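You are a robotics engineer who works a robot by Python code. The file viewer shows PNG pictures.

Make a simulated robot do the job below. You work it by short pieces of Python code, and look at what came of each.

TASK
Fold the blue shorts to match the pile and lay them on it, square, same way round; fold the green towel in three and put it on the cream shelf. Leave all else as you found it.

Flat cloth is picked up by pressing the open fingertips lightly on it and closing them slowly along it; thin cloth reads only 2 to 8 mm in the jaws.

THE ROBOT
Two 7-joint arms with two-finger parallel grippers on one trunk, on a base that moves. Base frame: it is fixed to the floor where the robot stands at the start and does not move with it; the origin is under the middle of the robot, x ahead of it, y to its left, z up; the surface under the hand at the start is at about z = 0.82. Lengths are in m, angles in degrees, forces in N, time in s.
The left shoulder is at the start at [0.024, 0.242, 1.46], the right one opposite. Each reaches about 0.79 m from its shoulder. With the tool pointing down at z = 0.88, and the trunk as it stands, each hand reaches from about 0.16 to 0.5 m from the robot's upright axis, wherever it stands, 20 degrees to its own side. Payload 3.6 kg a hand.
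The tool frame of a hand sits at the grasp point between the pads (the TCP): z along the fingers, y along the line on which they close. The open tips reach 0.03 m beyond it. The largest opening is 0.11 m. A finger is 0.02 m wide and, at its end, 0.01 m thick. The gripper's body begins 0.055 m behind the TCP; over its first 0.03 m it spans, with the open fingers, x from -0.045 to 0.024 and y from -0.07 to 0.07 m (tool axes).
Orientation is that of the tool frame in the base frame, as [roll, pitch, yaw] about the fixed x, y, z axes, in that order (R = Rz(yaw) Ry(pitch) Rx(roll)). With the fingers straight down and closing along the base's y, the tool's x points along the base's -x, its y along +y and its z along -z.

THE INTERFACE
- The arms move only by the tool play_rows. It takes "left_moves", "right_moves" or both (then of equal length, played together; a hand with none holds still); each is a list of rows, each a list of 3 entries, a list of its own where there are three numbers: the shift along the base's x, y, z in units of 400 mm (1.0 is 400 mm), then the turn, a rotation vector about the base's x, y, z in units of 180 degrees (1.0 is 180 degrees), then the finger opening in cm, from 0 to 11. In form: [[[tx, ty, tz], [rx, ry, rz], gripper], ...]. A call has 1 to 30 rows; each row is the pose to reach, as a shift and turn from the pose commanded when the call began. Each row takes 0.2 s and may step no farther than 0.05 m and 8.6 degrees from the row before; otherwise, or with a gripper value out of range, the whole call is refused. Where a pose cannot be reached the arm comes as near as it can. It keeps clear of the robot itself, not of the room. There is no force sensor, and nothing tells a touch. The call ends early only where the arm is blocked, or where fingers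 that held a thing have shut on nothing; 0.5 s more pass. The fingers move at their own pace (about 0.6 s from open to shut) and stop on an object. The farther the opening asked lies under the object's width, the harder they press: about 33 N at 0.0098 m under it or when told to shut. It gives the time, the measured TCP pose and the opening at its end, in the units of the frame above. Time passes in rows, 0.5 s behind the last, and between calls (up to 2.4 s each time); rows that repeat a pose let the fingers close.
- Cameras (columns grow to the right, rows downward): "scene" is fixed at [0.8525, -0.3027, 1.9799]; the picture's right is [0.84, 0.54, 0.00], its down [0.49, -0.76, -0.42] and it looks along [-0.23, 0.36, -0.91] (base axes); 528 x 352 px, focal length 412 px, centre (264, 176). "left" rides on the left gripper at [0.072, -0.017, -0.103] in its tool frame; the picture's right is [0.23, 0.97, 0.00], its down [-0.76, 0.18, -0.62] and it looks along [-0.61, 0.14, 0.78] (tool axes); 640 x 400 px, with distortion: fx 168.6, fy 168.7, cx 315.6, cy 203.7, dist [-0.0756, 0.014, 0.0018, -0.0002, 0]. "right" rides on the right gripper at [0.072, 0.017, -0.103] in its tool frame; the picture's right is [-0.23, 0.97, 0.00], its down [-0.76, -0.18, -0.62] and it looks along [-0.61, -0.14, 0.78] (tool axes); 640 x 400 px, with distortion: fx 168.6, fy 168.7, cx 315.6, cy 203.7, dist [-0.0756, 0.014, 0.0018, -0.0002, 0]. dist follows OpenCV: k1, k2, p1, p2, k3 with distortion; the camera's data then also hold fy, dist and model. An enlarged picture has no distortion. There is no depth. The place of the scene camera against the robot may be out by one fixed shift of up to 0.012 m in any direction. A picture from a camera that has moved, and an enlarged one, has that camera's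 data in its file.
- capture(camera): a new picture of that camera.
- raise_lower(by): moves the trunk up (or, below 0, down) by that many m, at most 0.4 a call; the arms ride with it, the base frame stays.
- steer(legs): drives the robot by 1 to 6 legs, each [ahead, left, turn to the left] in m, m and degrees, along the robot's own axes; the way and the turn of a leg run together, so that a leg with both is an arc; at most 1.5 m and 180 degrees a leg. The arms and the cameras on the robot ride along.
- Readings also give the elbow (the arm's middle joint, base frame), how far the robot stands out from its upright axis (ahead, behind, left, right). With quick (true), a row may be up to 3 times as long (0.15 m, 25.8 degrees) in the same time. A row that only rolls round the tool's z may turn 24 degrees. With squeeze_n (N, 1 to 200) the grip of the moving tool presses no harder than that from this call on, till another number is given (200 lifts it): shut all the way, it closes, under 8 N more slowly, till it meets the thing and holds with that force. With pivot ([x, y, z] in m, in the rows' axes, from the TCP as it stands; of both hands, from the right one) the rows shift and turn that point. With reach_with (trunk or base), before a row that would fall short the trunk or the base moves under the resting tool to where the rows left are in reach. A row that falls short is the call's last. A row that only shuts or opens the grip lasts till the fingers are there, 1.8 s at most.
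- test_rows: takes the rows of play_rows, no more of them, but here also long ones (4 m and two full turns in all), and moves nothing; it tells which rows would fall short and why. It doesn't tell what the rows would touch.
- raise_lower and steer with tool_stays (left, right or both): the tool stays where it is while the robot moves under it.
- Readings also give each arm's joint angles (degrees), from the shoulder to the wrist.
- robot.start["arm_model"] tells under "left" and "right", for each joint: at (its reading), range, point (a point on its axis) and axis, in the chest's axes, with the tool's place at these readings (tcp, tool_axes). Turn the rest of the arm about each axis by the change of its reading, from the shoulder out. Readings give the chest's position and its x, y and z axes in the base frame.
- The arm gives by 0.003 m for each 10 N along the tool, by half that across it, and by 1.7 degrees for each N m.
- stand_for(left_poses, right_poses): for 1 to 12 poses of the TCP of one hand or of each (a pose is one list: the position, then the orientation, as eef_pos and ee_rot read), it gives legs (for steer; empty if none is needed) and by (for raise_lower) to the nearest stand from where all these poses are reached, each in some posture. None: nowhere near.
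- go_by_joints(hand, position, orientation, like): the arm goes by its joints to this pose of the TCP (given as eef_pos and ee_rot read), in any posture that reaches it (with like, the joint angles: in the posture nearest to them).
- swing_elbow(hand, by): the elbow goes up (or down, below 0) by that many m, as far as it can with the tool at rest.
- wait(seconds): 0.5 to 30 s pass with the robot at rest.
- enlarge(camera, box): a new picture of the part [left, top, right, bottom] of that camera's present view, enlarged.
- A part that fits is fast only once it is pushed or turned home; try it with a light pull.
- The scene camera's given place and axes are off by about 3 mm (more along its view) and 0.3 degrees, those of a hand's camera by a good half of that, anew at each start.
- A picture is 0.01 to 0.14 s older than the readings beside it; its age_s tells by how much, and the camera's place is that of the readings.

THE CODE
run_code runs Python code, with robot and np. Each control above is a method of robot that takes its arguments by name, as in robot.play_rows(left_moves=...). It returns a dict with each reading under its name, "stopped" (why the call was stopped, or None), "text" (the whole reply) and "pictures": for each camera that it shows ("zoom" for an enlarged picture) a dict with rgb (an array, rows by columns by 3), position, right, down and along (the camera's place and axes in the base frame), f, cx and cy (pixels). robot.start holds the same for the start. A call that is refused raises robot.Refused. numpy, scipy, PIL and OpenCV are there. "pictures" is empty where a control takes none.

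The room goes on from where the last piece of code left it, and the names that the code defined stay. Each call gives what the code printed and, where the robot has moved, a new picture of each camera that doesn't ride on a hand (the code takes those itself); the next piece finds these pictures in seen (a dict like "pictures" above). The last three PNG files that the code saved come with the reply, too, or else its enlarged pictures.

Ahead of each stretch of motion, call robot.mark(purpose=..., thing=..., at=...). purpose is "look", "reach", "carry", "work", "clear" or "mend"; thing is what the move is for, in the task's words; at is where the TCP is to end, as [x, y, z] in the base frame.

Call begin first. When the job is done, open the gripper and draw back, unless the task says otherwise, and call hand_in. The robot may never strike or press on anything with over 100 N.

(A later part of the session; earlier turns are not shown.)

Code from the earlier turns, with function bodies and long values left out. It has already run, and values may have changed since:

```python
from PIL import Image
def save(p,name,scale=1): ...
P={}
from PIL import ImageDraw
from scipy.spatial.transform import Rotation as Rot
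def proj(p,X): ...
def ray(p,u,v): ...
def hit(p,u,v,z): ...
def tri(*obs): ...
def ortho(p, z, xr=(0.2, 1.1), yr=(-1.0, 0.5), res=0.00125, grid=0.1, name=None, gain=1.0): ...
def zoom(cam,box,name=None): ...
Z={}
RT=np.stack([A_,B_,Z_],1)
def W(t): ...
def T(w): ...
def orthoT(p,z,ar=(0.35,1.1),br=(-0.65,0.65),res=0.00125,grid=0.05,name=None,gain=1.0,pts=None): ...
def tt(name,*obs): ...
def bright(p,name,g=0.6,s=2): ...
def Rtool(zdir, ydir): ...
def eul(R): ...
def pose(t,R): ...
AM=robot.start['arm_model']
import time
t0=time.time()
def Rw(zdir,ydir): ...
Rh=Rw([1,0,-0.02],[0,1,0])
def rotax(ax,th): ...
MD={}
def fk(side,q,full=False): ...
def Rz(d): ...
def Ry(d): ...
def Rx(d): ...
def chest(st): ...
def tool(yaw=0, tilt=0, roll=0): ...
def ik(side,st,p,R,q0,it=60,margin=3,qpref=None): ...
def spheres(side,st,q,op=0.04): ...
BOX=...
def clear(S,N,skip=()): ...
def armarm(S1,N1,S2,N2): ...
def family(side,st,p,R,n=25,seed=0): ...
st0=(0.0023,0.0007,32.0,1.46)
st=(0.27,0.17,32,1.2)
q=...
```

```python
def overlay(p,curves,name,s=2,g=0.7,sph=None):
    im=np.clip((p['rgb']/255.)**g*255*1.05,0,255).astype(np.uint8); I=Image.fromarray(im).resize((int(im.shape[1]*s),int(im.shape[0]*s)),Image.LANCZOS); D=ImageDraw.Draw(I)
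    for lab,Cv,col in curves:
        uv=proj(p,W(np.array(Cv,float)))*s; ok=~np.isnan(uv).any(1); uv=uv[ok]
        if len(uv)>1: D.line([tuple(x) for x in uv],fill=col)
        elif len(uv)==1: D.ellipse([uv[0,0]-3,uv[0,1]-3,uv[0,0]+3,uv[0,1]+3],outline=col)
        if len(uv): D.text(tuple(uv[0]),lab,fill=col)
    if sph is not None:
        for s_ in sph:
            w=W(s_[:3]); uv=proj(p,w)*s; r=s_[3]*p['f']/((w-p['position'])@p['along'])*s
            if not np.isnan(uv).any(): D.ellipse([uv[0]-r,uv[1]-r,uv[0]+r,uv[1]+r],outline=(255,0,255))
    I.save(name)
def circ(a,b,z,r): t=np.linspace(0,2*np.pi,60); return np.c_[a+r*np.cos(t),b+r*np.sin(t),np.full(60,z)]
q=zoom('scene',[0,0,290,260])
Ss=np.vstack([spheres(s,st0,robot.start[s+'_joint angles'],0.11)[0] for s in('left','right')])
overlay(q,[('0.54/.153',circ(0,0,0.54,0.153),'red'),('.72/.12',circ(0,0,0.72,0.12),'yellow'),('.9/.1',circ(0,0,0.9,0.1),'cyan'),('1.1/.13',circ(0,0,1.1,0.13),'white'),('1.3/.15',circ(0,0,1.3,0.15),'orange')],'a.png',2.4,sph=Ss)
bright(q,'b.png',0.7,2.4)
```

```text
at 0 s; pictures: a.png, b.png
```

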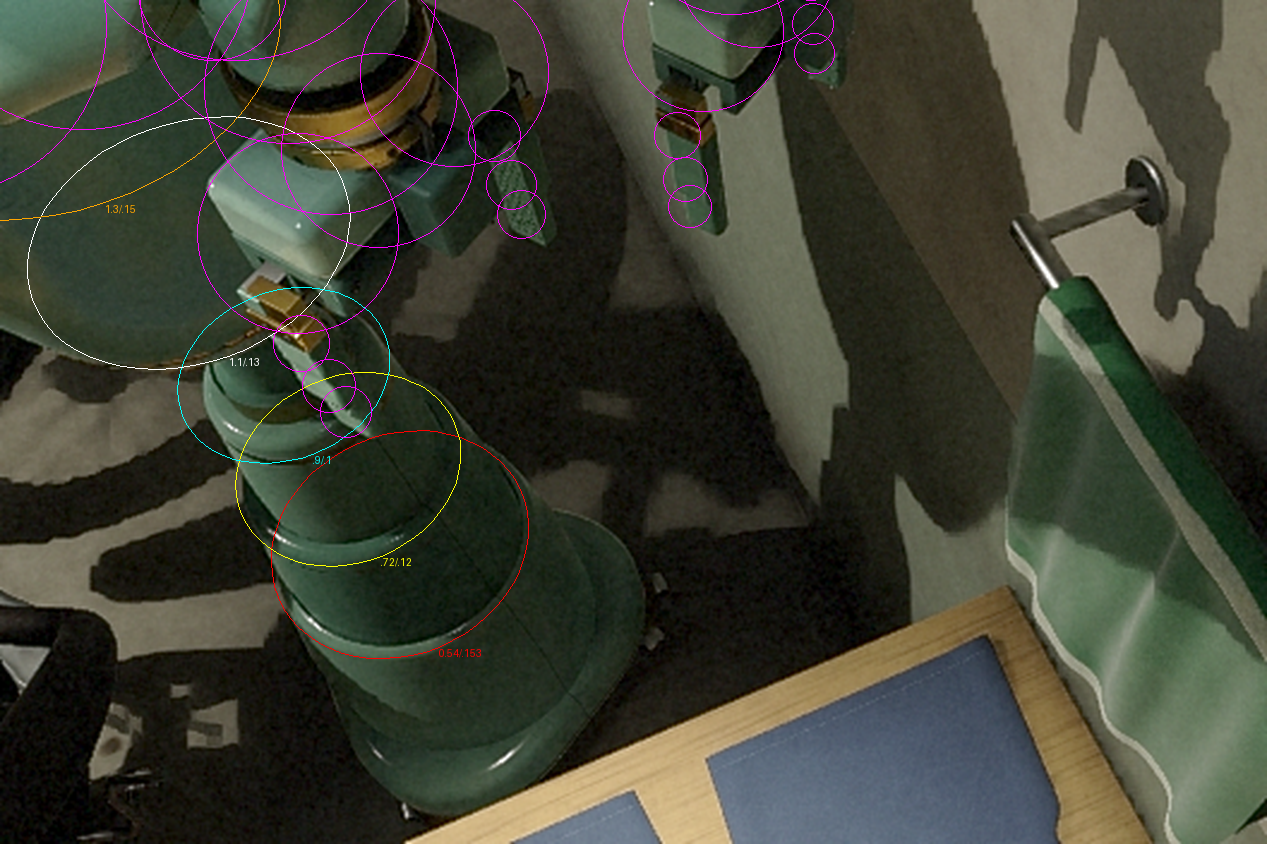

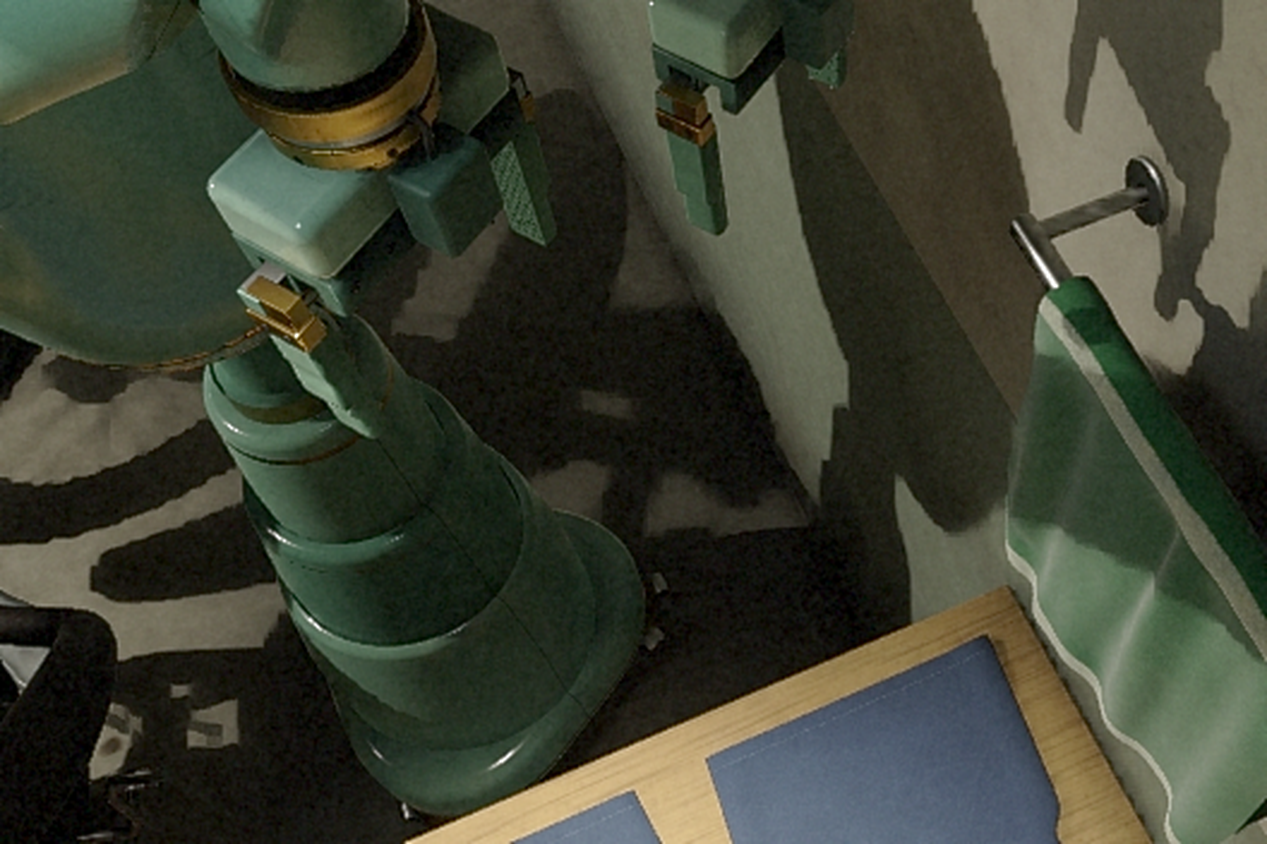

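```python
def torso(st):
    c,Rc=chest(st); S=[]
    for z in(-0.24,-0.15,-0.05):
        for y in(-0.04,0.04): S.append(np.r_[c+Rc@np.array([0,y,z]),0.135])
    S.append(np.r_[c+Rc@np.array([0,0,-0.38]),0.12])
    return np.array(S),['torso']*len(S)
def selfd(st,S_,N_):
    k=[i for i in range(len(S_)) if i>=4]; T_,TN=torso(st)
    return armarm(S_[k],[N_[i] for i in k],T_,TN)
def manifold(side,st,p,R,q0,n=12):
    out=[]
    for q3 in np.linspace(20,-120,n):
        qq=np.array(q0,float); qq[2]=q3; qq[4]=20-q3*0.9
        q,e=ik(side,st,p,R,qq,it=40)
        if e<1e-3: out.append(q)
    return out
def best(side,st,p,R,q0):
    L=[]
    for q in manifold(side,st,p,R,q0,7):
        S_,N_=spheres(side,st,q); c=clear(S_,N_,skip=('table',)); d=min([v[0]+(0.04 if v[1] in('body','finger') else 0) for v in c.values()]+[selfd(st,S_,N_)[0]])
        L.append((d,q,S_,N_))
    return L
def tcp_from_tip(tip,R):  # tip = lowest contact point of the fingertips
    x=R[:,0]; k=0.01*np.sign(-x[2]) if abs(x[2])>0.05 else 0
    return np.array(tip)-0.03*R[:,2]-k*x
Ls,Le=tool(45,20),tool(-45,20); Rs,Re=tool(0,38),tool(0,38)
res=[]
t0=time.time()
for a0 in(0.24,0.29):
  for b0 in(0.0,0.07,0.14):
    for h in(15,30,45):
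      for cz in(1.2,):
        st=(a0,b0,h,cz); row=[]
        for (pl,Rl,pr,Rr) in[([0.53,0.47,0.822],Ls,[0.955,0.34,0.822],Rs),([0.53,-0.1,0.835],Le,[0.955,0.03,0.835],Re)]:
            A=best('left',st,tcp_from_tip(pl,Rl),Rl,[30,15,-40,90,50,-90,40]); B=best('right',st,tcp_from_tip(pr,Rr),Rr,[50,10,-40,50,30,-70,40])
            if not A or not B: row.append('L' if not A else 'R'); continue
            row.append(round(max(min(x[0],y[0],armarm(x[2],x[3],y[2],y[3])[0]) for x in A for y in B),3))
        print(st,row)
print(time.time()-t0)
```

```text
(0.24, 0.0, 15, 1.2) ['R', 0.03]
(0.24, 0.0, 30, 1.2) ['R', 0.021]
(0.24, 0.0, 45, 1.2) ['R', 'L']
(0.24, 0.07, 15, 1.2) ['R', 'L']
(0.24, 0.07, 30, 1.2) ['R', 'L']
(0.24, 0.07, 45, 1.2) ['R', 'L']
(0.24, 0.14, 15, 1.2) ['R', 'L']
(0.24, 0.14, 30, 1.2) ['R', 'L']
(0.24, 0.14, 45, 1.2) [0.051, 'L']
(0.29, 0.0, 15, 1.2) ['R', -0.02]
(0.29, 0.0, 30, 1.2) ['R', -0.029]
(0.29, 0.0, 45, 1.2) ['R', 'L']
(0.29, 0.07, 15, 1.2) ['R', -0.011]
(0.29, 0.07, 30, 1.2) ['R', 'L']
(0.29, 0.07, 45, 1.2) [0.051, 'L']
(0.29, 0.14, 15, 1.2) ['R', 'L']
(0.29, 0.14, 30, 1.2) [0.01, 'L']
(0.29, 0.14, 45, 1.2) [0.051, 'L']
2.4015679359436035
at 0 s; pictures: none, as the robot has not moved
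```

```python
import itertools
def evalpair(st,pl,Rl,pr,Rr,det=False):
    B=best('right',st,tcp_from_tip(pr,Rr),Rr,[50,10,-40,50,30,-70,40]); B=[x for x in B if x[1][3]>25]
    if not B: return None
    A=best('left',st,tcp_from_tip(pl,Rl),Rl,[30,15,-40,90,50,-90,40]); A=[x for x in A if x[1][3]>25]
    if not A: return None
    M=np.array([[min(x[0],y[0],armarm(x[2],x[3],y[2],y[3])[0]) for y in B] for x in A])
    i,j=np.unravel_index(M.argmax(),M.shape)
    if det: return M,A,B
    return round(M.max(),3),round(float(np.median(M)),3),np.round(A[i][1]),np.round(B[j][1])
t0=time.time(); out=[]
for a0,b0,h,cz in itertools.product((0.24,0.28),(0.04,0.09,0.14),(40,50,60),(1.17,1.22)):
    r=evalpair((a0,b0,h,cz),[0.53,0.47,0.822],tool(45,20),[0.955,0.34,0.822],tool(15,38))
    if r: out.append(((a0,b0,h,cz),r))
for o in sorted(out,key=lambda o:-o[1][1])[:14]: print(o)
print('end'); out=[]
for a0,b0,h,cz,yl,tl in itertools.product((0.2,0.24,0.28),(-0.06,0.0),(10,20,30),(1.17,1.22),(-45,-20),(0,25)):
    r=evalpair((a0,b0,h,cz),[0.535,-0.1,0.835],tool(yl,tl),[0.955,0.03,0.835],tool(5,38))
    if r: out.append(((a0,b0,h,cz,yl,tl),r))
for o in sorted(out,key=lambda o:-o[1][0])[:14]: print(o)
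print(time.time()-t0)
```

```text
((0.24, 0.04, 60, 1.17), (np.float64(0.052), 0.051, array([  79.,    3., -100.,   70.,   87.,  -77.,   81.]), array([ 45.,   5.,  21.,  58.,  -4., -80.,  48.])))
((0.24, 0.04, 60, 1.22), (np.float64(0.052), 0.051, array([  73.,    1., -100.,   64.,   81.,  -72.,   78.]), array([ 44.,   7.,  19.,  49.,  -7., -69.,  50.])))
((0.28, 0.04, 60, 1.22), (np.float64(0.052), 0.042, array([  41.,    1.,  -51.,   76.,   53., -103.,   67.]), array([ 37.,   2.,  19.,  62.,  -7., -76.,  51.])))
((0.28, 0.04, 60, 1.17), (np.float64(0.051), 0.038, array([  79.,   11., -101.,   82.,   85.,  -78.,   86.]), array([ 39.,  -0.,  21.,  69.,  -5., -85.,  49.])))
((0.24, 0.04, 50, 1.17), (np.float64(0.052), 0.027, array([  55.,   14.,  -65.,   83.,   72., -105.,   86.]), array([ 58.,   1.,  11.,  33., -11., -67.,  52.])))
((0.24, 0.09, 60, 1.22), (np.float64(0.051), 0.023, array([ 61.,   1., -86.,  72.,  70., -88.,  85.]), array([ 35.,   7.,  23.,  65.,  -1., -75.,  44.])))
((0.28, 0.04, 50, 1.22), (np.float64(0.051), 0.023, array([  36.,   12.,  -46.,   88.,   56., -109.,   75.]), array([ 49.,  -3.,  11.,  41., -13., -67.,  55.])))
((0.28, 0.04, 50, 1.17), (np.float64(0.052), 0.015, array([  53.,   21.,  -65.,   94.,   74., -107.,   89.]), array([ 49.,  -5.,  13.,  52., -10., -77.,  52.])))
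((0.28, 0.09, 60, 1.22), (np.float64(0.051), 0.015, array([  36.,   -0.,  -53.,   84.,   52., -110.,   74.]), array([ 30.,   2.,  23.,  75.,  -2., -80.,  46.])))
((0.24, 0.09, 60, 1.17), (np.float64(0.052), 0.014, array([  55.,   -0.,  -69.,   78.,   69., -106.,   86.]), array([ 37.,   5.,  25.,  72.,   1., -85.,  43.])))
((0.28, 0.09, 60, 1.17), (np.float64(0.052), 0.005, array([  53.,    7.,  -69.,   89.,   71., -110.,   90.]), array([ 33.,  -0.,  25.,  82.,   0., -90.,  44.])))
((0.24, 0.09, 50, 1.22), (np.float64(0.052), -0.005, array([  48.,   11.,  -67.,   84.,   63., -103.,   89.]), array([ 46.,   2.,  14.,  46.,  -7., -67.,  47.])))
((0.24, 0.09, 50, 1.17), (np.float64(0.051), -0.006, array([  40.,    3.,  -48.,   89.,   61., -123.,   86.]), array([ 47.,   0.,  16.,  55.,  -4., -77.,  45.])))
((0.24, 0.14, 60, 1.22), (np.float64(0.051), -0.008, array([  48.,   -3.,  -72.,   78.,   60., -103.,   88.]), array([ 28.,   7.,  27.,  75.,   5., -79.,  40.])))
end
((0.2, -0.06, 30, 1.17, -45, 25), (np.float64(0.068), -0.002, array([ 66.,  -9., -95.,  95.,  77., -82.,  56.]), array([ 69.,  18., -73.,  39.,  57., -66.,  74.])))
((0.2, 0.0, 30, 1.17, -45, 25), (np.float64(0.053), 0.014, array([ 65., -19., -97.,  86.,  76., -82.,  58.]), array([ 66.,  31., -72.,  55.,  57., -69.,  77.])))
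((0.2, -0.06, 30, 1.17, -20, 25), (np.float64(0.039), -0.015, array([  73.,  -14., -102.,   95.,   75.,  -87.,   92.]), array([ 69.,  18., -73.,  39.,  57., -66.,  74.])))
((0.2, 0.0, 30, 1.22, -45, 25), (np.float64(0.039), -0.014, array([  59.,  -19., -100.,   81.,   70.,  -77.,   53.]), array([ 55.,  23., -49.,  46.,  40., -65.,  66.])))
((0.24, -0.06, 20, 1.17, -45, 25), (np.float64(0.036), 0.014, array([ 58.,   1., -90., 110.,  72., -97.,  71.]), array([ 61.,  -3., -34.,  32.,  23., -69.,  61.])))
((0.24, -0.06, 30, 1.22, -45, 25), (np.float64(0.034), -0.001, array([ 49.,  -5., -92.,  99.,  65., -90.,  54.]), array([ 48.,  10., -29.,  50.,  23., -74.,  66.])))
((0.24, -0.06, 30, 1.17, -45, 25), (np.float64(0.03), -0.026, array([ 56.,  -6., -90., 104.,  73., -96.,  61.]), array([ 49.,  12., -27.,  59.,  27., -85.,  68.])))
((0.24, 0.0, 20, 1.22, -45, 25), (np.float64(0.03), -0.015, array([ 50.,  -8., -94.,  96.,  63., -92.,  67.]), array([ 57.,  11., -54.,  42.,  38., -65.,  66.])))
((0.24, -0.06, 30, 1.22, -45, 0), (np.float64(0.025), 0.01, array([  53.,  -20.,  -90.,   78.,   92., -116.,   60.]), array([ 63.,  22., -75.,  50.,  51., -67.,  85.])))
((0.24, -0.06, 30, 1.22, -20, 0), (np.float64(0.025), 0.01, array([  53.,  -20.,  -90.,   78.,   92., -116.,   85.]), array([ 63.,  22., -75.,  50.,  51., -67.,  85.])))
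((0.24, 0.0, 20, 1.17, -45, 25), (np.float64(0.025), -0.038, array([ 57., -10., -91., 101.,  71., -98.,  73.]), array([ 59.,  14., -52.,  52.,  43., -76.,  69.])))
((0.28, -0.06, 20, 1.17, -45, 0), (np.float64(0.025), 0.017, array([  42.,  -13.,  -76.,   98.,  107., -153.,   93.]), array([ 67.,  12., -77.,  55.,  54., -76.,  87.])))
((0.24, 0.0, 30, 1.22, -45, 25), (np.float64(0.021), -0.037, array([  59.,  -17., -103.,   90.,   67.,  -80.,   62.]), array([ 40.,  18., -26.,  63.,  28., -79.,  64.])))
((0.28, 0.0, 10, 1.22, -45, 0), (np.float64(0.02), -0.04, array([  62.,  -13.,  -98.,   89.,   97., -108.,   83.]), array([  80.,   -2., -128.,   38.,   84.,  -43.,   82.])))
10.61343765258789
at 0 s; pictures: none, as the robot has not moved
```

```python
from scipy.interpolate import CubicSpline, PchipInterpolator
from scipy.spatial.transform import Slerp, RotationSpline
SIDES=('left','right')
state={}; cmd={}; LOG=[]
def meas(r,s): return T(r[s+'_eef_pos']), RT.T@Rot.from_euler('xyz',r[s+'_ee_rot'],degrees=True).as_matrix()
def stand(r):
    x,y,h=r['robot x, y, heading']; c=T(r['chest position']); return (c[0],c[1],h+31.8,c[2])
def upd(r,reset=False):
    global last
    last=r; LOG.append({k:v for k,v in r.items() if k not in('pictures',)})
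    for s in SIDES:
        p,R=meas(r,s)
        if reset: cmd[s]=[p,R,cmd[s][2] if s in cmd else 0.11]
def rep(r=None):
    r=r or last; st=stand(r)
    print('t',r['time'],'stopped',r['stopped'],'stand',np.round(st,3),'chest x',r['chest axes'][0],'out',r['stands out'])
    for s in SIDES:
        p,R=meas(r,s); q=r[s+'_joint angles']; S_,N_=spheres(s,st,q,r[s+'_opening']); c=clear(S_,N_)
        print(' ',s,'p',p,'err',np.round((p-cmd[s][0])*1000,1),'ang',round(np.degrees(Rot.from_matrix(R@cmd[s][1].T).magnitude()),1),'open',r[s+'_opening'],'q',q,'elbow',T(r[s+'_elbow']),{k:(round(v[0],3),v[1]) for k,v in c.items() if v[0]<0.06})
def path(s,wps,n,ease=True,ts=None,start=None):
    # wps: list of (p,R,opening); smooth path from the commanded pose through them in n rows
    W_=[start or cmd[s]]+[list(w) for w in wps]
    Pp=np.array([w[0] for w in W_],float); Rr=Rot.from_matrix(np.array([w[1] for w in W_])); O=np.array([w[2] for w in W_])
    if ts is None:
        d=np.maximum(np.linalg.norm(np.diff(Pp,axis=0),axis=1),(Rr[1:]*Rr[:-1].inv()).magnitude()*0.33)+1e-4
        ts=np.r_[0,np.cumsum(d)]/d.sum()
    else: ts=np.r_[0,ts]
    u=np.arange(1,n+1)/n
    if ease: u=0.45*u+0.55*(3*u**2-2*u**3)
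    u=np.clip(u,0,1); fp=PchipInterpolator(ts,Pp); fr=Slerp(ts,Rr); 
    return [(fp(x),fr(x).as_matrix(),float(np.interp(x,ts,O))) for x in u]
def torows(s,L):
    p0,R0,_=cmd[s]
    return [[(W(p-p0)/0.4).tolist(),(W(Rot.from_matrix(R@R0.T).as_rotvec())/np.pi).tolist(),float(np.clip(o*100,0,11))] for p,R,o in L]
def steps(s,L):
    A=[cmd[s]]+list(L)
    return (round(max(np.linalg.norm(np.array(b[0])-a[0]) for a,b in zip(A,A[1:])),4),round(max(np.degrees(Rot.from_matrix(b[1]@a[1].T).magnitude()) for a,b in zip(A,A[1:])),1))
def test(left=None,right=None):
    kw={}
    if left: kw['left_moves']=torows('left',left); print('steps L',steps('left',left))
    if right: kw['right_moves']=torows('right',right); print('steps R',steps('right',right))
    r=robot.test_rows(**kw); print(r['text']); return r
def play(left=None,right=None,**k):
    kw=dict(k)
    if left: kw['left_moves']=torows('left',left)
    if right: kw['right_moves']=torows('right',right)
    r=robot.play_rows(**kw)
    if left: cmd['left']=list(left[-1])
    if right: cmd['right']=list(right[-1])
    upd(r); rep(r)
    if r['stopped']: print(r['text'])
    return r
def sim(s,L,st=None,q=None,verbose=True,skip=()):
    st=st or stand(last); q=np.array(last[s+'_joint angles'] if q is None else q,float); out=[]; worst={}
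    for i,(p,R,o) in enumerate(L):
        q,e=ik(s,st,p,R,q); S_,N_=spheres(s,st,q,o); c=clear(S_,N_,skip); c['self']=selfd(st,S_,N_)[:2]
        for k,v in c.items():
            if k not in worst or v[0]<worst[k][0]: worst[k]=(round(v[0],3),v[1],i)
        out.append((q.copy(),e,S_,N_))
    if verbose: print(s,'maxerr',round(max(o[1] for o in out),4),'q end',np.round(q),'elbow',out[-1][2][5,:3],{k:v for k,v in worst.items() if v[0]<0.08})
    return out
def sim2(Ll,Lr,st=None,ql=None,qr=None):
    A=sim('left',Ll,st,ql); B=sim('right',Lr,st,qr)
    d=[armarm(a[2],a[3],b[2],b[3]) for a,b in zip(A,B)]; i=int(np.argmin([x[0] for x in d])); print('arm-arm',d[i],i)
    return A,B
def mark(purpose,thing,t): robot.mark(purpose=purpose,thing=thing,at=[round(float(x),4) for x in W(t)])
upd(robot.start,True)
mark('reach','blue shorts',[0.53,0.47,0.85])
r=robot.raise_lower(by=-0.26); upd(r,True); rep(r); print(r['text'])
```

```text
t 3.6 stopped None stand [ 0.042  0.026 32.     1.2  ] chest x [0.9908, 0.0, -0.1356] out [0.59, 0.3, 0.39, 0.38]
  left p [0.3954 0.3624 1.1911] err [0. 0. 0.] ang 0.0 open 0.1099 q [125.6, 19.2, -100.0, 74.7, 155.5, -118.7, 97.2] elbow [0.1218 0.4485 1.336 ] {'wall': (0.056, 'upper')}
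  right p [0.5019 0.1866 1.2231] err [0. 0. 0.] ang 0.0 open 0.1099 q [122.9, 17.6, -90.7, 67.7, 163.9, -136.3, 102.7] elbow [ 0.4563 -0.0793  1.3279] {}
time: 3.6
left_eef_pos: [0.527, 0.0996, 1.1911]
left_ee_rot: [-179.8, 0.2, -177.6]
left_opening: 0.1099
left_joint angles: [125.6, 19.2, -100.0, 74.7, 155.5, -118.7, 97.2]
left_elbow: [0.3399, 0.317, 1.336]
right_eef_pos: [0.5249, -0.1059, 1.2231]
right_ee_rot: [179.8, -3.1, -178.1]
right_opening: 0.1099
right_joint angles: [122.9, 17.6, -90.7, 67.7, 163.9, -136.3, 102.7]
right_elbow: [0.346, -0.3078, 1.3279]
trunk travel left (down, up): [-0.314, 0.449]
robot x, y, heading: [0.0023, -0.0006, 0.2]
stands out: [0.59, 0.3, 0.39, 0.38]
chest position: [0.049, -0.0, 1.2004]
chest axes: [[0.9908, 0.0, -0.1356], [0.0, 1.0, 0.0], [0.1356, 0.0, 0.9908]]
the right hand was carried 0.021 m aside
at 4 s; pictures: scene
```

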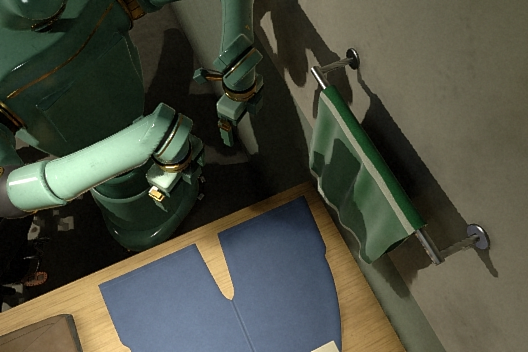

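```python
def chest(st):
    pt=st[4] if len(st)>4 else 0.0; off=0.345*np.sin(np.radians(pt))
    return np.array([st[0],st[1],st[3]])+Rz(st[2])@np.array([off,0,0]),Rz(st[2])@Ry(pt)
def stand(r):
    x,y,h=r['robot x, y, heading']; c=T([x,y,0]); pt=np.degrees(np.arcsin(-r['chest axes'][0][2])); return (c[0],c[1],h+31.8,r['chest position'][2],pt)
st=stand(last); print(st,chest(st)[0],T(last['chest position']))
for s in SIDES:
    c,Rc=chest(st); t,Rt=fk(s,last[s+'_joint angles']); print(c+Rc@t,meas(last,s)[0])
def cap(c): return robot.capture(camera=c)['pictures'][c]
P2={c:cap(c) for c in('left','right')}
bright(P2['left'],'a.png',0.7); bright(P2['right'],'b.png',0.7)
q=zoom('scene',[0,0,290,260])
overlay(q,[],'c.png',2.4,sph=torso(st)[0])
```

```text
(np.float64(0.0022709266711677936), np.float64(0.0007020627138502401), 32.0, 1.2004, np.float64(7.793316402465788)) [0.0419 0.0255 1.2004] [0.0416 0.0258 1.2004]
[0.3938 0.3629 1.1908] [0.3954 0.3624 1.1911]
[0.5008 0.1876 1.2232] [0.5019 0.1866 1.2231]
at 4 s; pictures: a.png, b.png, c.png
```

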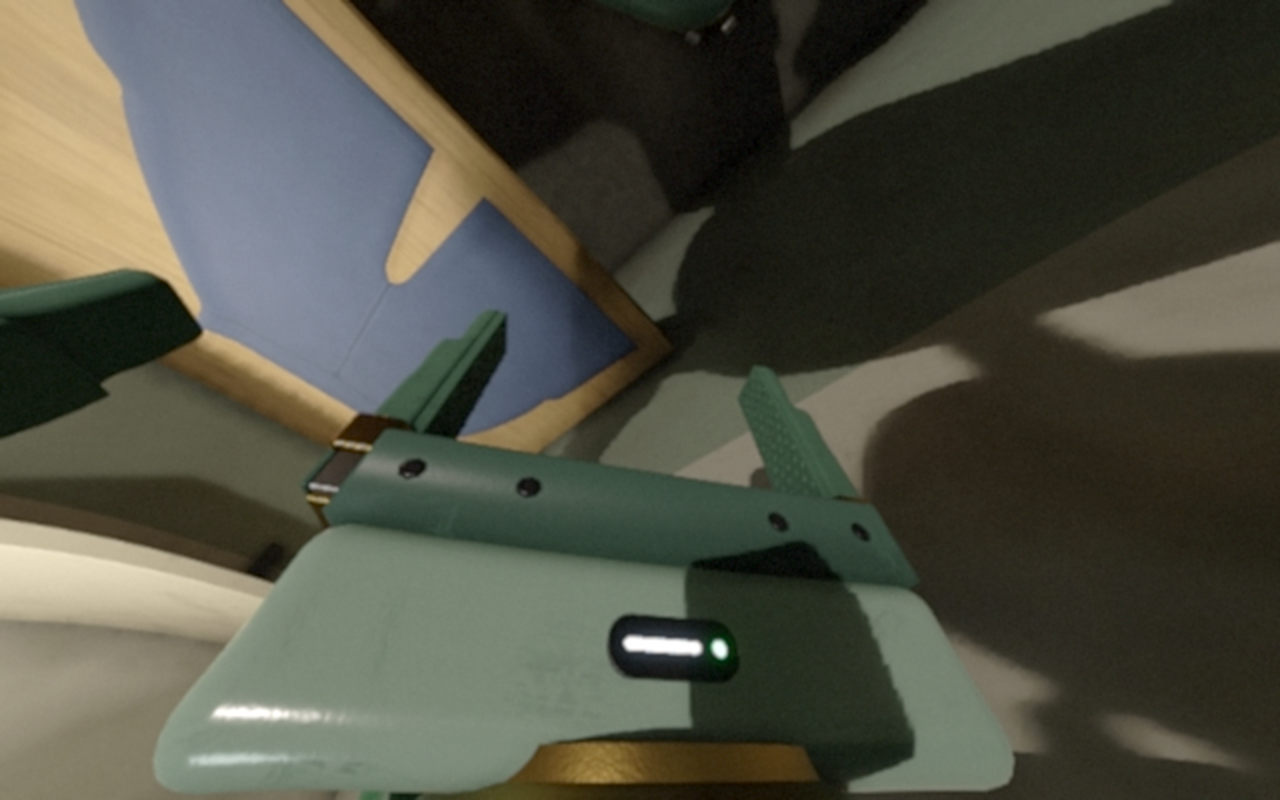

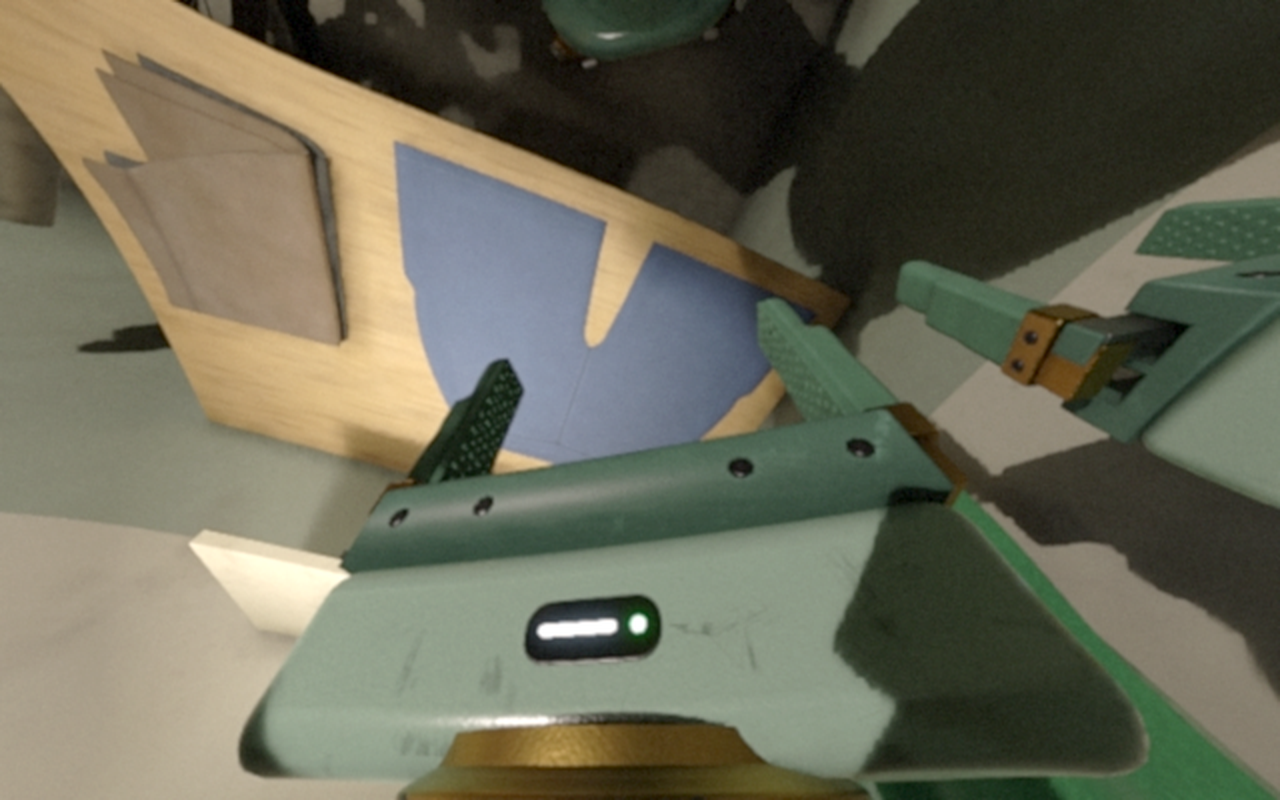

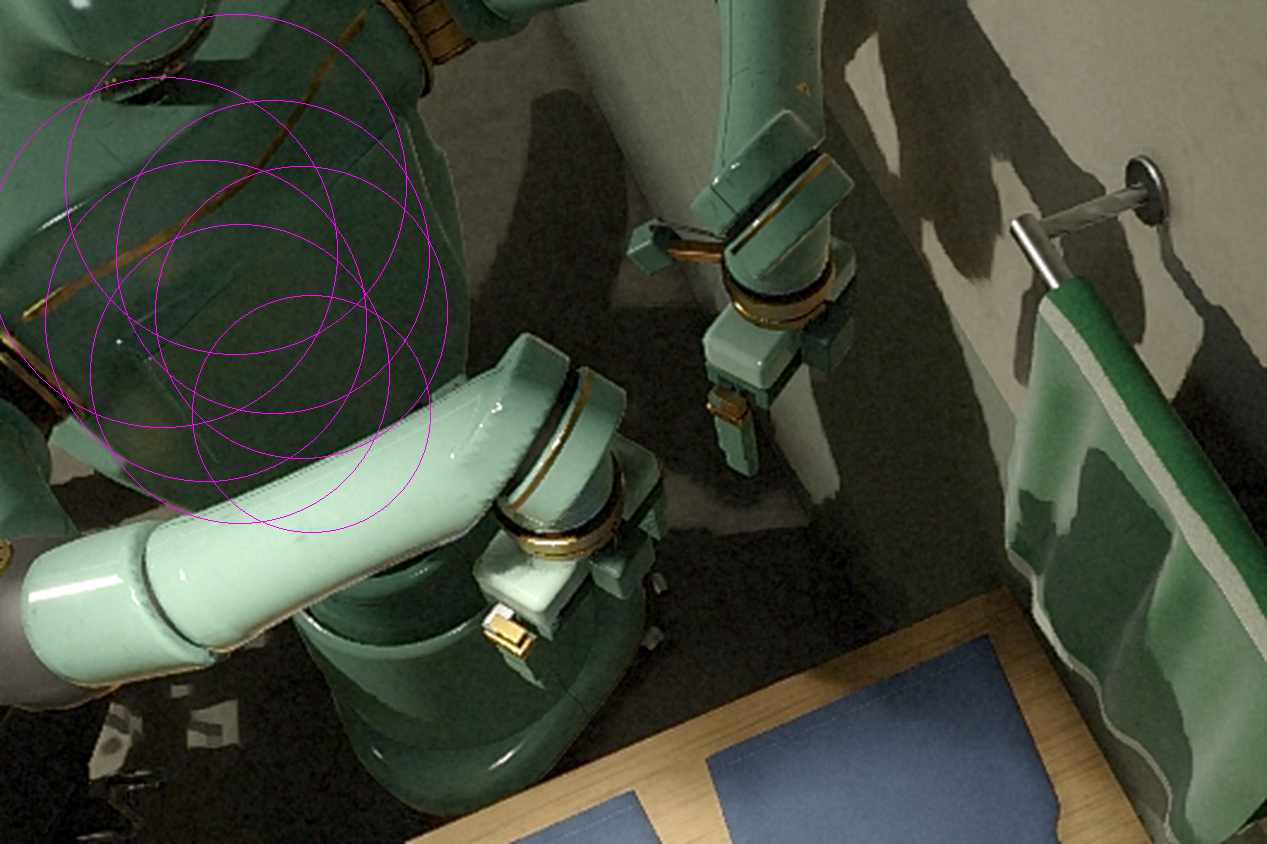

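```python
def torso(st):
    c,Rc=chest(st); S=[]
    for z in(-0.24,-0.15,-0.05):
        for y in(-0.05,0.05): S.append(np.r_[c+Rc@np.array([0,y,z]),0.135])
    S.append(np.r_[c+Rc@np.array([0,0,-0.38]),0.125])
    return np.array(S),['torso']*len(S)
def spheres(side,st,q,op=0.04):
    c,Rc=chest(st); t,Rt,pts,axs=fk(side,q,True)
    S=[];N=[]
    def seg(a,b,r0,r1,n,nm):
        for u in np.linspace(0,1,n): S.append(np.r_[a+(b-a)*u,r0+(r1-r0)*u]); N.append(nm)
    seg(pts[1],pts[3],0.07,0.055,6,'upper'); seg(pts[3],pts[5],0.048,0.04,6,'fore'); seg(pts[5],t-0.11*Rt[:,2],0.058,0.04,3,'wrist')
    for y in(-0.042,0,0.042): S.append(np.r_[t+Rt@np.array([-0.005 if y else -0.015,y,-0.085]),0.032]); N.append('body')
    S.append(np.r_[t+Rt@np.array([0.078,0.017*(1 if side=='right' else -1),-0.11]),0.022]); N.append('cam')
    for y in(-1,1):
        for z in(-0.03,0.0,0.02): S.append(np.r_[t+Rt@np.array([0,y*(op/2+0.007),z]),0.011]); N.append('finger')
    S=np.array(S); S[:,:3]=S[:,:3]@Rc.T+c
    return S,N
t0=time.time(); out=[]
for a0,b0,h in itertools.product((0.2,0.24),(-0.02,0.03,0.08),(35,45,55)):
    r=evalpair((a0,b0,h,1.2,7.8),[0.53,0.47,0.822],tool(45,20),[0.955,0.34,0.822],tool(15,38))
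    if r: out.append(((a0,b0,h),r))
for o in sorted(out,key=lambda o:-o[1][1])[:10]: print(o)
print('end'); out=[]
for a0,b0,h,yl,tl in itertools.product((0.14,0.18,0.22),(-0.07,-0.02,0.03),(10,20,30),(-45,),(0,15,30)):
    r=evalpair((a0,b0,h,1.2,7.8),[0.535,-0.1,0.835],tool(yl,tl),[0.955,0.03,0.835],tool(5,38))
    if r: out.append(((a0,b0,h,yl,tl),r))
for o in sorted(out,key=lambda o:-o[1][0])[:14]: print(o)
print(time.time()-t0)
```

```text
((0.24, -0.02, 55), (np.float64(0.046), 0.045, array([ 70.,  15., -80.,  78.,  74., -89.,  80.]), array([ 57.,   1.,  13.,  44., -11., -71.,  55.])))
((0.2, 0.03, 55), (np.float64(0.046), 0.043, array([  60.,    3.,  -66.,   74.,   64., -101.,   81.]), array([ 54.,   6.,  16.,  49.,  -5., -71.,  47.])))
((0.24, 0.03, 55), (np.float64(0.046), 0.023, array([  57.,   10.,  -65.,   86.,   66., -105.,   85.]), array([ 48.,   1.,  17.,  62.,  -5., -78.,  48.])))
((0.2, 0.08, 55), (np.float64(0.045), 0.009, array([  46.,   -6.,  -51.,   80.,   51., -115.,   80.]), array([ 46.,   6.,  21.,  64.,   1., -77.,  42.])))
((0.2, 0.08, 45), (np.float64(0.045), 0.005, array([  41.,    4.,  -45.,   92.,   55., -122.,   88.]), array([ 57.,   0.,  11.,  44.,  -5., -68.,  45.])))
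((0.24, 0.03, 45), (np.float64(0.045), 0.004, array([  40.,   14.,  -42.,   97.,   60., -120.,   84.]), array([ 59.,  -5.,   9.,  41., -11., -68.,  53.])))
((0.24, 0.08, 55), (np.float64(0.045), 0.002, array([  41.,   -0.,  -50.,   91.,   54., -121.,   83.]), array([ 41.,   1.,  21.,  75.,   1., -83.,  43.])))
((0.24, 0.08, 45), (np.float64(0.045), -0.015, array([  36.,   10.,  -44.,  102.,   58., -127.,   91.]), array([ 49.,  -5.,  12.,  60.,  -5., -76.,  45.])))
((0.24, 0.08, 35), (np.float64(0.031), -0.038, array([  20.,    0.,  -19.,  112.,   44., -134.,   77.]), array([ 61., -10.,   4.,  35., -11., -65.,  50.])))
end
((0.18, -0.07, 30, -45, 15), (np.float64(0.066), 0.009, array([ 72., -16., -97.,  87.,  85., -90.,  57.]), array([  93.,   20., -127.,   49.,   81.,  -47.,   92.])))
((0.14, -0.02, 30, -45, 30), (np.float64(0.057), 0.005, array([ 65., -18., -95.,  82.,  66., -76.,  50.]), array([ 81.,  26., -94.,  41.,  69., -53.,  73.])))
((0.18, -0.07, 30, -45, 30), (np.float64(0.054), 0.005, array([ 55.,  -6., -88.,  99.,  62., -89.,  51.]), array([ 58.,  12., -27.,  49.,  25., -75.,  63.])))
((0.18, -0.02, 20, -45, 30), (np.float64(0.051), 0.001, array([ 57.,  -6., -89., 100.,  59., -91.,  64.]), array([ 69.,   8., -52.,  36.,  39., -64.,  62.])))
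((0.18, 0.03, 20, -45, 30), (np.float64(0.05), -0.007, array([  67.,  -16., -100.,   91.,   62.,  -81.,   71.]), array([ 72.,  22., -71.,  49.,  53., -63.,  70.])))
((0.22, -0.07, 20, -45, 15), (np.float64(0.05), -0.025, array([  76.,   -6., -102.,  104.,   83.,  -91.,   76.]), array([ 73.,   9., -75.,  44.,  51., -68.,  80.])))
((0.22, -0.02, 20, -45, 15), (np.float64(0.045), -0.013, array([  75.,  -15., -102.,   95.,   83.,  -91.,   77.]), array([ 82.,  20., -98.,  57.,  63., -62.,  90.])))
((0.18, -0.02, 30, -45, 30), (np.float64(0.044), -0.021, array([ 65., -15., -98.,  92.,  64., -80.,  60.]), array([ 58.,  27., -46.,  60.,  42., -76.,  72.])))
((0.22, -0.07, 30, -45, 15), (np.float64(0.043), -0.015, array([  62.,  -13.,  -93.,   96.,   80., -104.,   64.]), array([ 57.,  22., -48.,  65.,  40., -83.,  81.])))
((0.22, -0.07, 20, -45, 0), (np.float64(0.036), -0.004, array([  58.,  -12.,  -85.,   92.,   97., -129.,   78.]), array([  92.,    5., -127.,   44.,   83.,  -49.,   91.])))
((0.22, 0.03, 10, -45, 15), (np.float64(0.036), -0.018, array([  64.,  -14.,  -93.,   93.,   79., -105.,   83.]), array([  91.,    6., -124.,   46.,   81.,  -45.,   81.])))
((0.18, -0.02, 20, -45, 15), (np.float64(0.032), -0.003, array([  53.,  -16.,  -81.,   87.,   74., -112.,   63.]), array([  89.,    9., -123.,   36.,   87.,  -45.,   76.])))
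((0.22, -0.07, 20, -45, 30), (np.float64(0.024), 0.024, array([  42.,    3.,  -80.,  114.,   56., -104.,   60.]), array([ 58.,  -7., -15.,  44.,   7., -73.,  55.])))
((0.22, -0.02, 10, -45, 15), (np.float64(0.024), -0.033, array([  78.,   -6., -103.,  103.,   83.,  -91.,   87.]), array([  87.,   -5., -122.,   29.,   89.,  -46.,   72.])))
6.678358554840088
at 4 s; pictures: none, as the robot has not moved
```

```python
def remap(p,R,stA,stB):
    # pose that, held at stand A, arrives at (p,R) when the robot has driven to stand B
    Rr=Rz(stA[2]-stB[2]); q=Rr@(np.array(p)-np.array([stB[0],stB[1],0]))+np.array([stA[0],stA[1],0]); return q,Rr@R
def leg(stA,stB):
    # constant-twist leg [ahead,left,turn]
    d=Rz(-stA[2])@np.array([stB[0]-stA[0],stB[1]-stA[1],0]); th=np.radians(stB[2]-stA[2])
    if abs(th)<1e-6: return [float(d[0]),float(d[1]),0.0]
    V=np.array([[np.sin(th),-(1-np.cos(th))],[1-np.cos(th),np.sin(th)]])/th
    v=np.linalg.solve(V,d[:2]); return [float(v[0]),float(v[1]),float(np.degrees(th))]
S1=(0.21,0.02,55,1.2,7.8); st=stand(last)
RL0,RR0=tool(45,20),tool(15,38)
pl,Rl=remap(tcp_from_tip([0.50,0.40,0.90],RL0),RL0,st,S1); pr,Rr=remap(tcp_from_tip([0.91,0.29,0.90],RR0),RR0,st,S1)
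print(pl,pr)
Ll=path('left',[(pl,Rl,0.045)],13); Lr=path('right',[(pr,Rr,0.045)],13)
A,B=sim2(Ll,Lr); test(Ll,Lr)
print(leg(st,S1))
for s,o in(('left',A),('right',B)):
    S_,N_=spheres(s,S1,o[-1][0]); print(clear(S_,N_))
```

```text
[0.4169 0.2369 0.9316] [ 0.7416 -0.0228  0.9298]
left maxerr 0.0 q end [  98.   10. -106.   98.   91.  -85.  110.] elbow [0.181  0.4281 1.1904] {'wall': (0.038, 'upper', 4), 'rail': (0.076, 'wrist', 0)}
right maxerr 0.0 q end [ 82.  52. -88.  85.  67. -84. 108.] elbow [ 0.4833 -0.2509  1.1411] {}
arm-arm (0.06908352037729387, 'body', 'body') 0
steps L (np.float64(0.0283), np.float64(2.3))
steps R (np.float64(0.0424), np.float64(5.7))
every row is in reach
[0.16507127300657196, -0.12986321176272694, 23.0]
{'wall': (0.01370045561580168, 'upper'), 'back': (0.6011370796679869, 'body'), 'shelf': (0.36283293760582325, 'body'), 'towel': (0.0672729999465361, 'wrist'), 'rail': (0.2164455174843095, 'fore'), 'table': (0.16074903397194254, 'body'), 'pile': (0.5230676841070101, 'cam')}
{'wall': (0.2046866531078648, 'body'), 'back': (0.21534416910983012, 'finger'), 'shelf': (0.05486988915532758, 'wrist'), 'towel': (0.14127568075287458, 'wrist'), 'rail': (0.29380527158211883, 'wrist'), 'table': (0.12600398447894637, 'cam'), 'pile': (0.2819374233050173, 'upper')}
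at 4 s; pictures: scene
```

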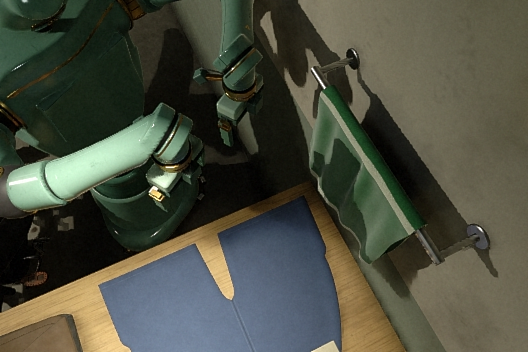

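```python
S1=(0.22,-0.01,57,1.2,7.8)
pl,Rl=remap(tcp_from_tip([0.52,0.40,0.90],RL0),RL0,st,S1); pr,Rr=remap(tcp_from_tip([0.90,0.28,0.90],RR0),RR0,st,S1)
print(pl,pr)
Ll=path('left',[(pl,Rl,0.045)],13); Lr=path('right',[(pr,Rr,0.045)],13)
A,B=sim2(Ll,Lr)
for s,o in(('left',A),('right',B)):
    S_,N_=spheres(s,S1,o[-1][0]); print(clear(S_,N_))
print([np.round(a[2][5,:3],3) for a in A])
print(np.round(A[4][0]),np.round(B[4][0]))
r=play(Ll[:5],Lr[:5])
```

```text
[0.4466 0.2452 0.9316] [ 0.7307 -0.022   0.9298]
left maxerr 0.0 q end [  96.    8. -104.   90.   92.  -83.  101.] elbow [0.1863 0.4202 1.1823] {'wall': (0.042, 'upper', 4), 'rail': (0.075, 'wrist', 0)}
right maxerr 0.0 q end [ 83.  52. -90.  87.  68. -87. 114.] elbow [ 0.4838 -0.2513  1.1442] {}
arm-arm (0.06835104949542717, 'body', 'body') 0
{'wall': (0.0489865924734103, 'upper'), 'back': (0.5811376341292778, 'body'), 'shelf': (0.3437242612858612, 'body'), 'towel': (0.05614870343862222, 'wrist'), 'rail': (0.21711424007416652, 'fore'), 'table': (0.16074365742622945, 'body'), 'pile': (0.5206024424013983, 'cam')}
{'wall': (0.2146862728909241, 'body'), 'back': (0.22534411739420113, 'finger'), 'shelf': (0.06407114462146954, 'wrist'), 'towel': (0.1510702023513782, 'wrist'), 'rail': (0.2997219305079632, 'wrist'), 'table': (0.12600460777471204, 'cam'), 'pile': (0.2785210702983409, 'upper')}
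[array([0.123, 0.449, 1.329]), array([0.126, 0.452, 1.321]), array([0.13 , 0.454, 1.311]), array([0.135, 0.455, 1.299]), array([0.141, 0.455, 1.286]), array([0.147, 0.454, 1.272]), array([0.155, 0.451, 1.257]), array([0.162, 0.447, 1.242]), array([0.169, 0.442, 1.227]), array([0.175, 0.436, 1.213]), array([0.18 , 0.43 , 1.201]), array([0.184, 0.424, 1.19 ]), array([0.186, 0.42 , 1.182])]
[ 115.   18.  -98.   87.  132. -102.   97.] [ 110.   37.  -88.   90.  129. -121.  107.]
t 5.1 stopped None stand [ 0.002  0.001 32.     1.199  7.88 ] chest x [0.9906, 0.0, -0.1371] out [0.59, 0.3, 0.38, 0.47]
  left p [0.4134 0.321  1.0981] err [-0.2  0.2 -1. ] ang 0.2 open 0.0869 q [115.8, 18.6, -98.2, 87.6, 132.6, -102.0, 96.9] elbow [0.1404 0.4566 1.286 ] {'wall': (0.041, 'upper')}
  right p [0.5834 0.1131 1.1185] err [ 0.3  0.5 -0.6] ang 0.2 open 0.0869 q [109.8, 36.4, -87.8, 89.4, 129.3, -121.5, 107.1] elbow [ 0.4935 -0.1681  1.2531] {}
at 5 s; pictures: scene
```

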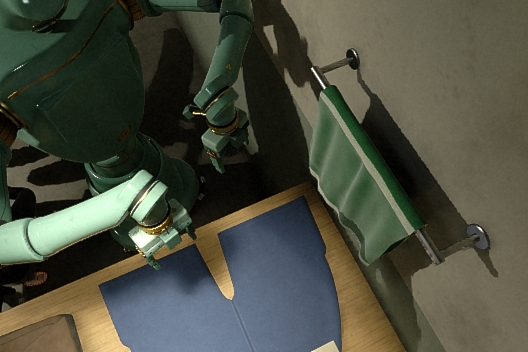

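```python
r=play(Ll[5:],Lr[5:])
def simdrive(legs,st=None,qs=None):
    st=list(st or stand(last)); qs=qs or {s:last[s+'_joint angles'] for s in SIDES}; worst={}
    for lg in legs:
        for k in range(20):
            st[2]+=lg[2]/40; d=Rz(st[2])@np.array([lg[0],lg[1],0])/20; st[0]+=d[0]; st[1]+=d[1]; st[2]+=lg[2]/40
            for s in SIDES:
                S_,N_=spheres(s,st,qs[s]); 
                for kk,v in clear(S_,N_).items():
                    if (s,kk) not in worst or v[0]<worst[s,kk][0]: worst[s,kk]=(round(v[0],3),v[1],k)
    print('end',np.round(st,3),{k:v for k,v in worst.items() if v[0]<0.09})
lg=leg(stand(last),S1); print(lg); simdrive([lg])
```

```text
t 7.3 stopped None stand [ 0.002  0.001 32.     1.199  7.886] chest x [0.9905, 0.0, -0.1372] out [0.65, 0.3, 0.32, 0.53]
  left p [0.4469 0.2447 0.9302] err [ 0.3 -0.5 -1.4] ang 0.2 open 0.0451 q [96.7, 8.3, -104.5, 90.9, 92.2, -82.7, 100.9] elbow [0.1883 0.4214 1.1831] {}
  right p [ 0.7314 -0.0216  0.9286] err [ 0.7  0.4 -1.2] ang 0.3 open 0.0451 q [83.2, 51.7, -89.8, 86.9, 68.0, -87.0, 112.9] elbow [ 0.4836 -0.2521  1.142 ] {}
[0.1489731412197923, -0.16151982547433938, 25.0]
end [ 0.22  -0.01  57.     1.199  7.886] {('left', 'wall'): (0.048, 'upper', 19), ('left', 'towel'): (0.057, 'wrist', 19), ('right', 'shelf'): (0.064, 'wrist', 19)}
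at 7 s; pictures: scene
```

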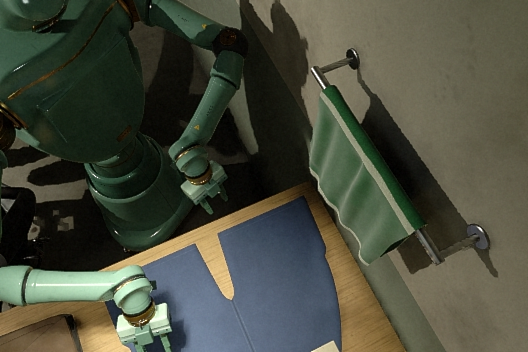

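```python
P3={c:cap(c) for c in('left','right')}
bright(P3['left'],'a.png',0.6); bright(P3['right'],'b.png',0.7)
mark('reach','blue shorts',[0.52,0.40,0.93])
r=robot.steer(legs=[lg]); upd(r,True); rep(r)
```

```text
t 10.1 stopped None stand [ 0.218 -0.009 57.1    1.199  7.869] chest x [0.8962, 0.4219, -0.1369] out [0.65, 0.32, 0.32, 0.53]
  left p [0.5167 0.4031 0.9306] err [0. 0. 0.] ang 0.0 open 0.0451 q [96.7, 8.3, -104.5, 90.9, 92.2, -82.7, 100.9] elbow [0.2078 0.4522 1.1829] {'wall': (0.047, 'upper'), 'towel': (0.056, 'wrist')}
  right p [0.8874 0.2828 0.9289] err [0. 0. 0.] ang 0.0 open 0.0451 q [83.2, 51.6, -89.7, 86.8, 68.3, -87.6, 113.5] elbow [ 0.7607 -0.0297  1.142 ] {}
at 10 s; pictures: scene, a.png, b.png
```

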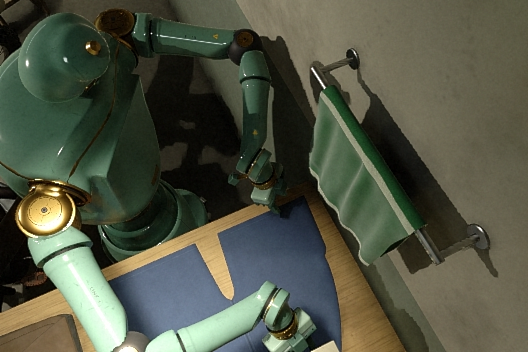

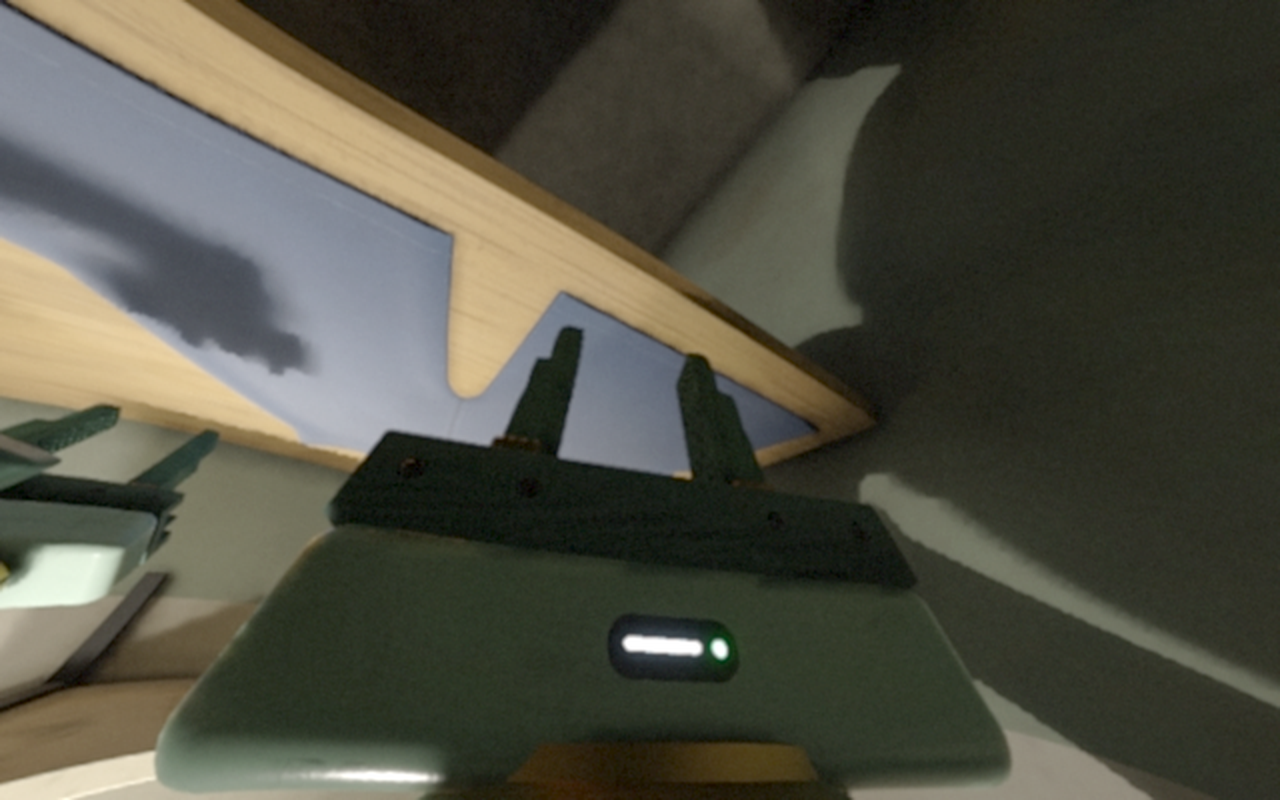

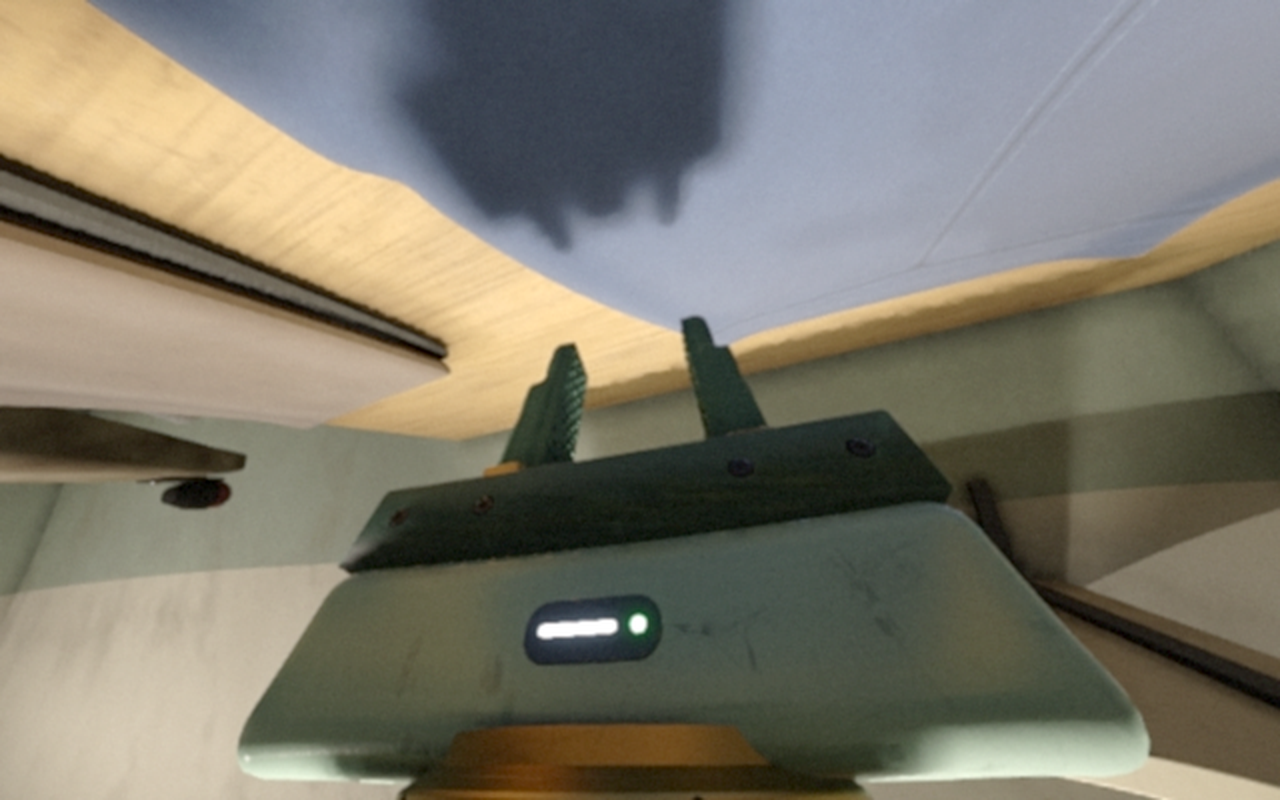

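```python
P4={c:cap(c) for c in('left','right')}
Z['l4']=zoom('left',[220,90,460,240]); Z['r4']=zoom('right',[220,80,460,230])
bright(Z['l4'],'a.png',0.6); bright(Z['r4'],'b.png',0.7)
I1=orthoT(P4['left'],0.823,ar=(0.42,0.72),br=(0.15,0.6),res=0.0006,grid=0.02,gain=2)
I2=orthoT(P4['right'],0.823,ar=(0.8,1.1),br=(0.1,0.55),res=0.0006,grid=0.02,gain=1.3)
I=Image.new('RGB',(I1.width,I1.height+I2.height)); I.paste(I2,(0,0)); I.paste(I1,(0,I2.height)); I.save('c.png')
```

```text
at 10 s; pictures: a.png, b.png, c.png
```

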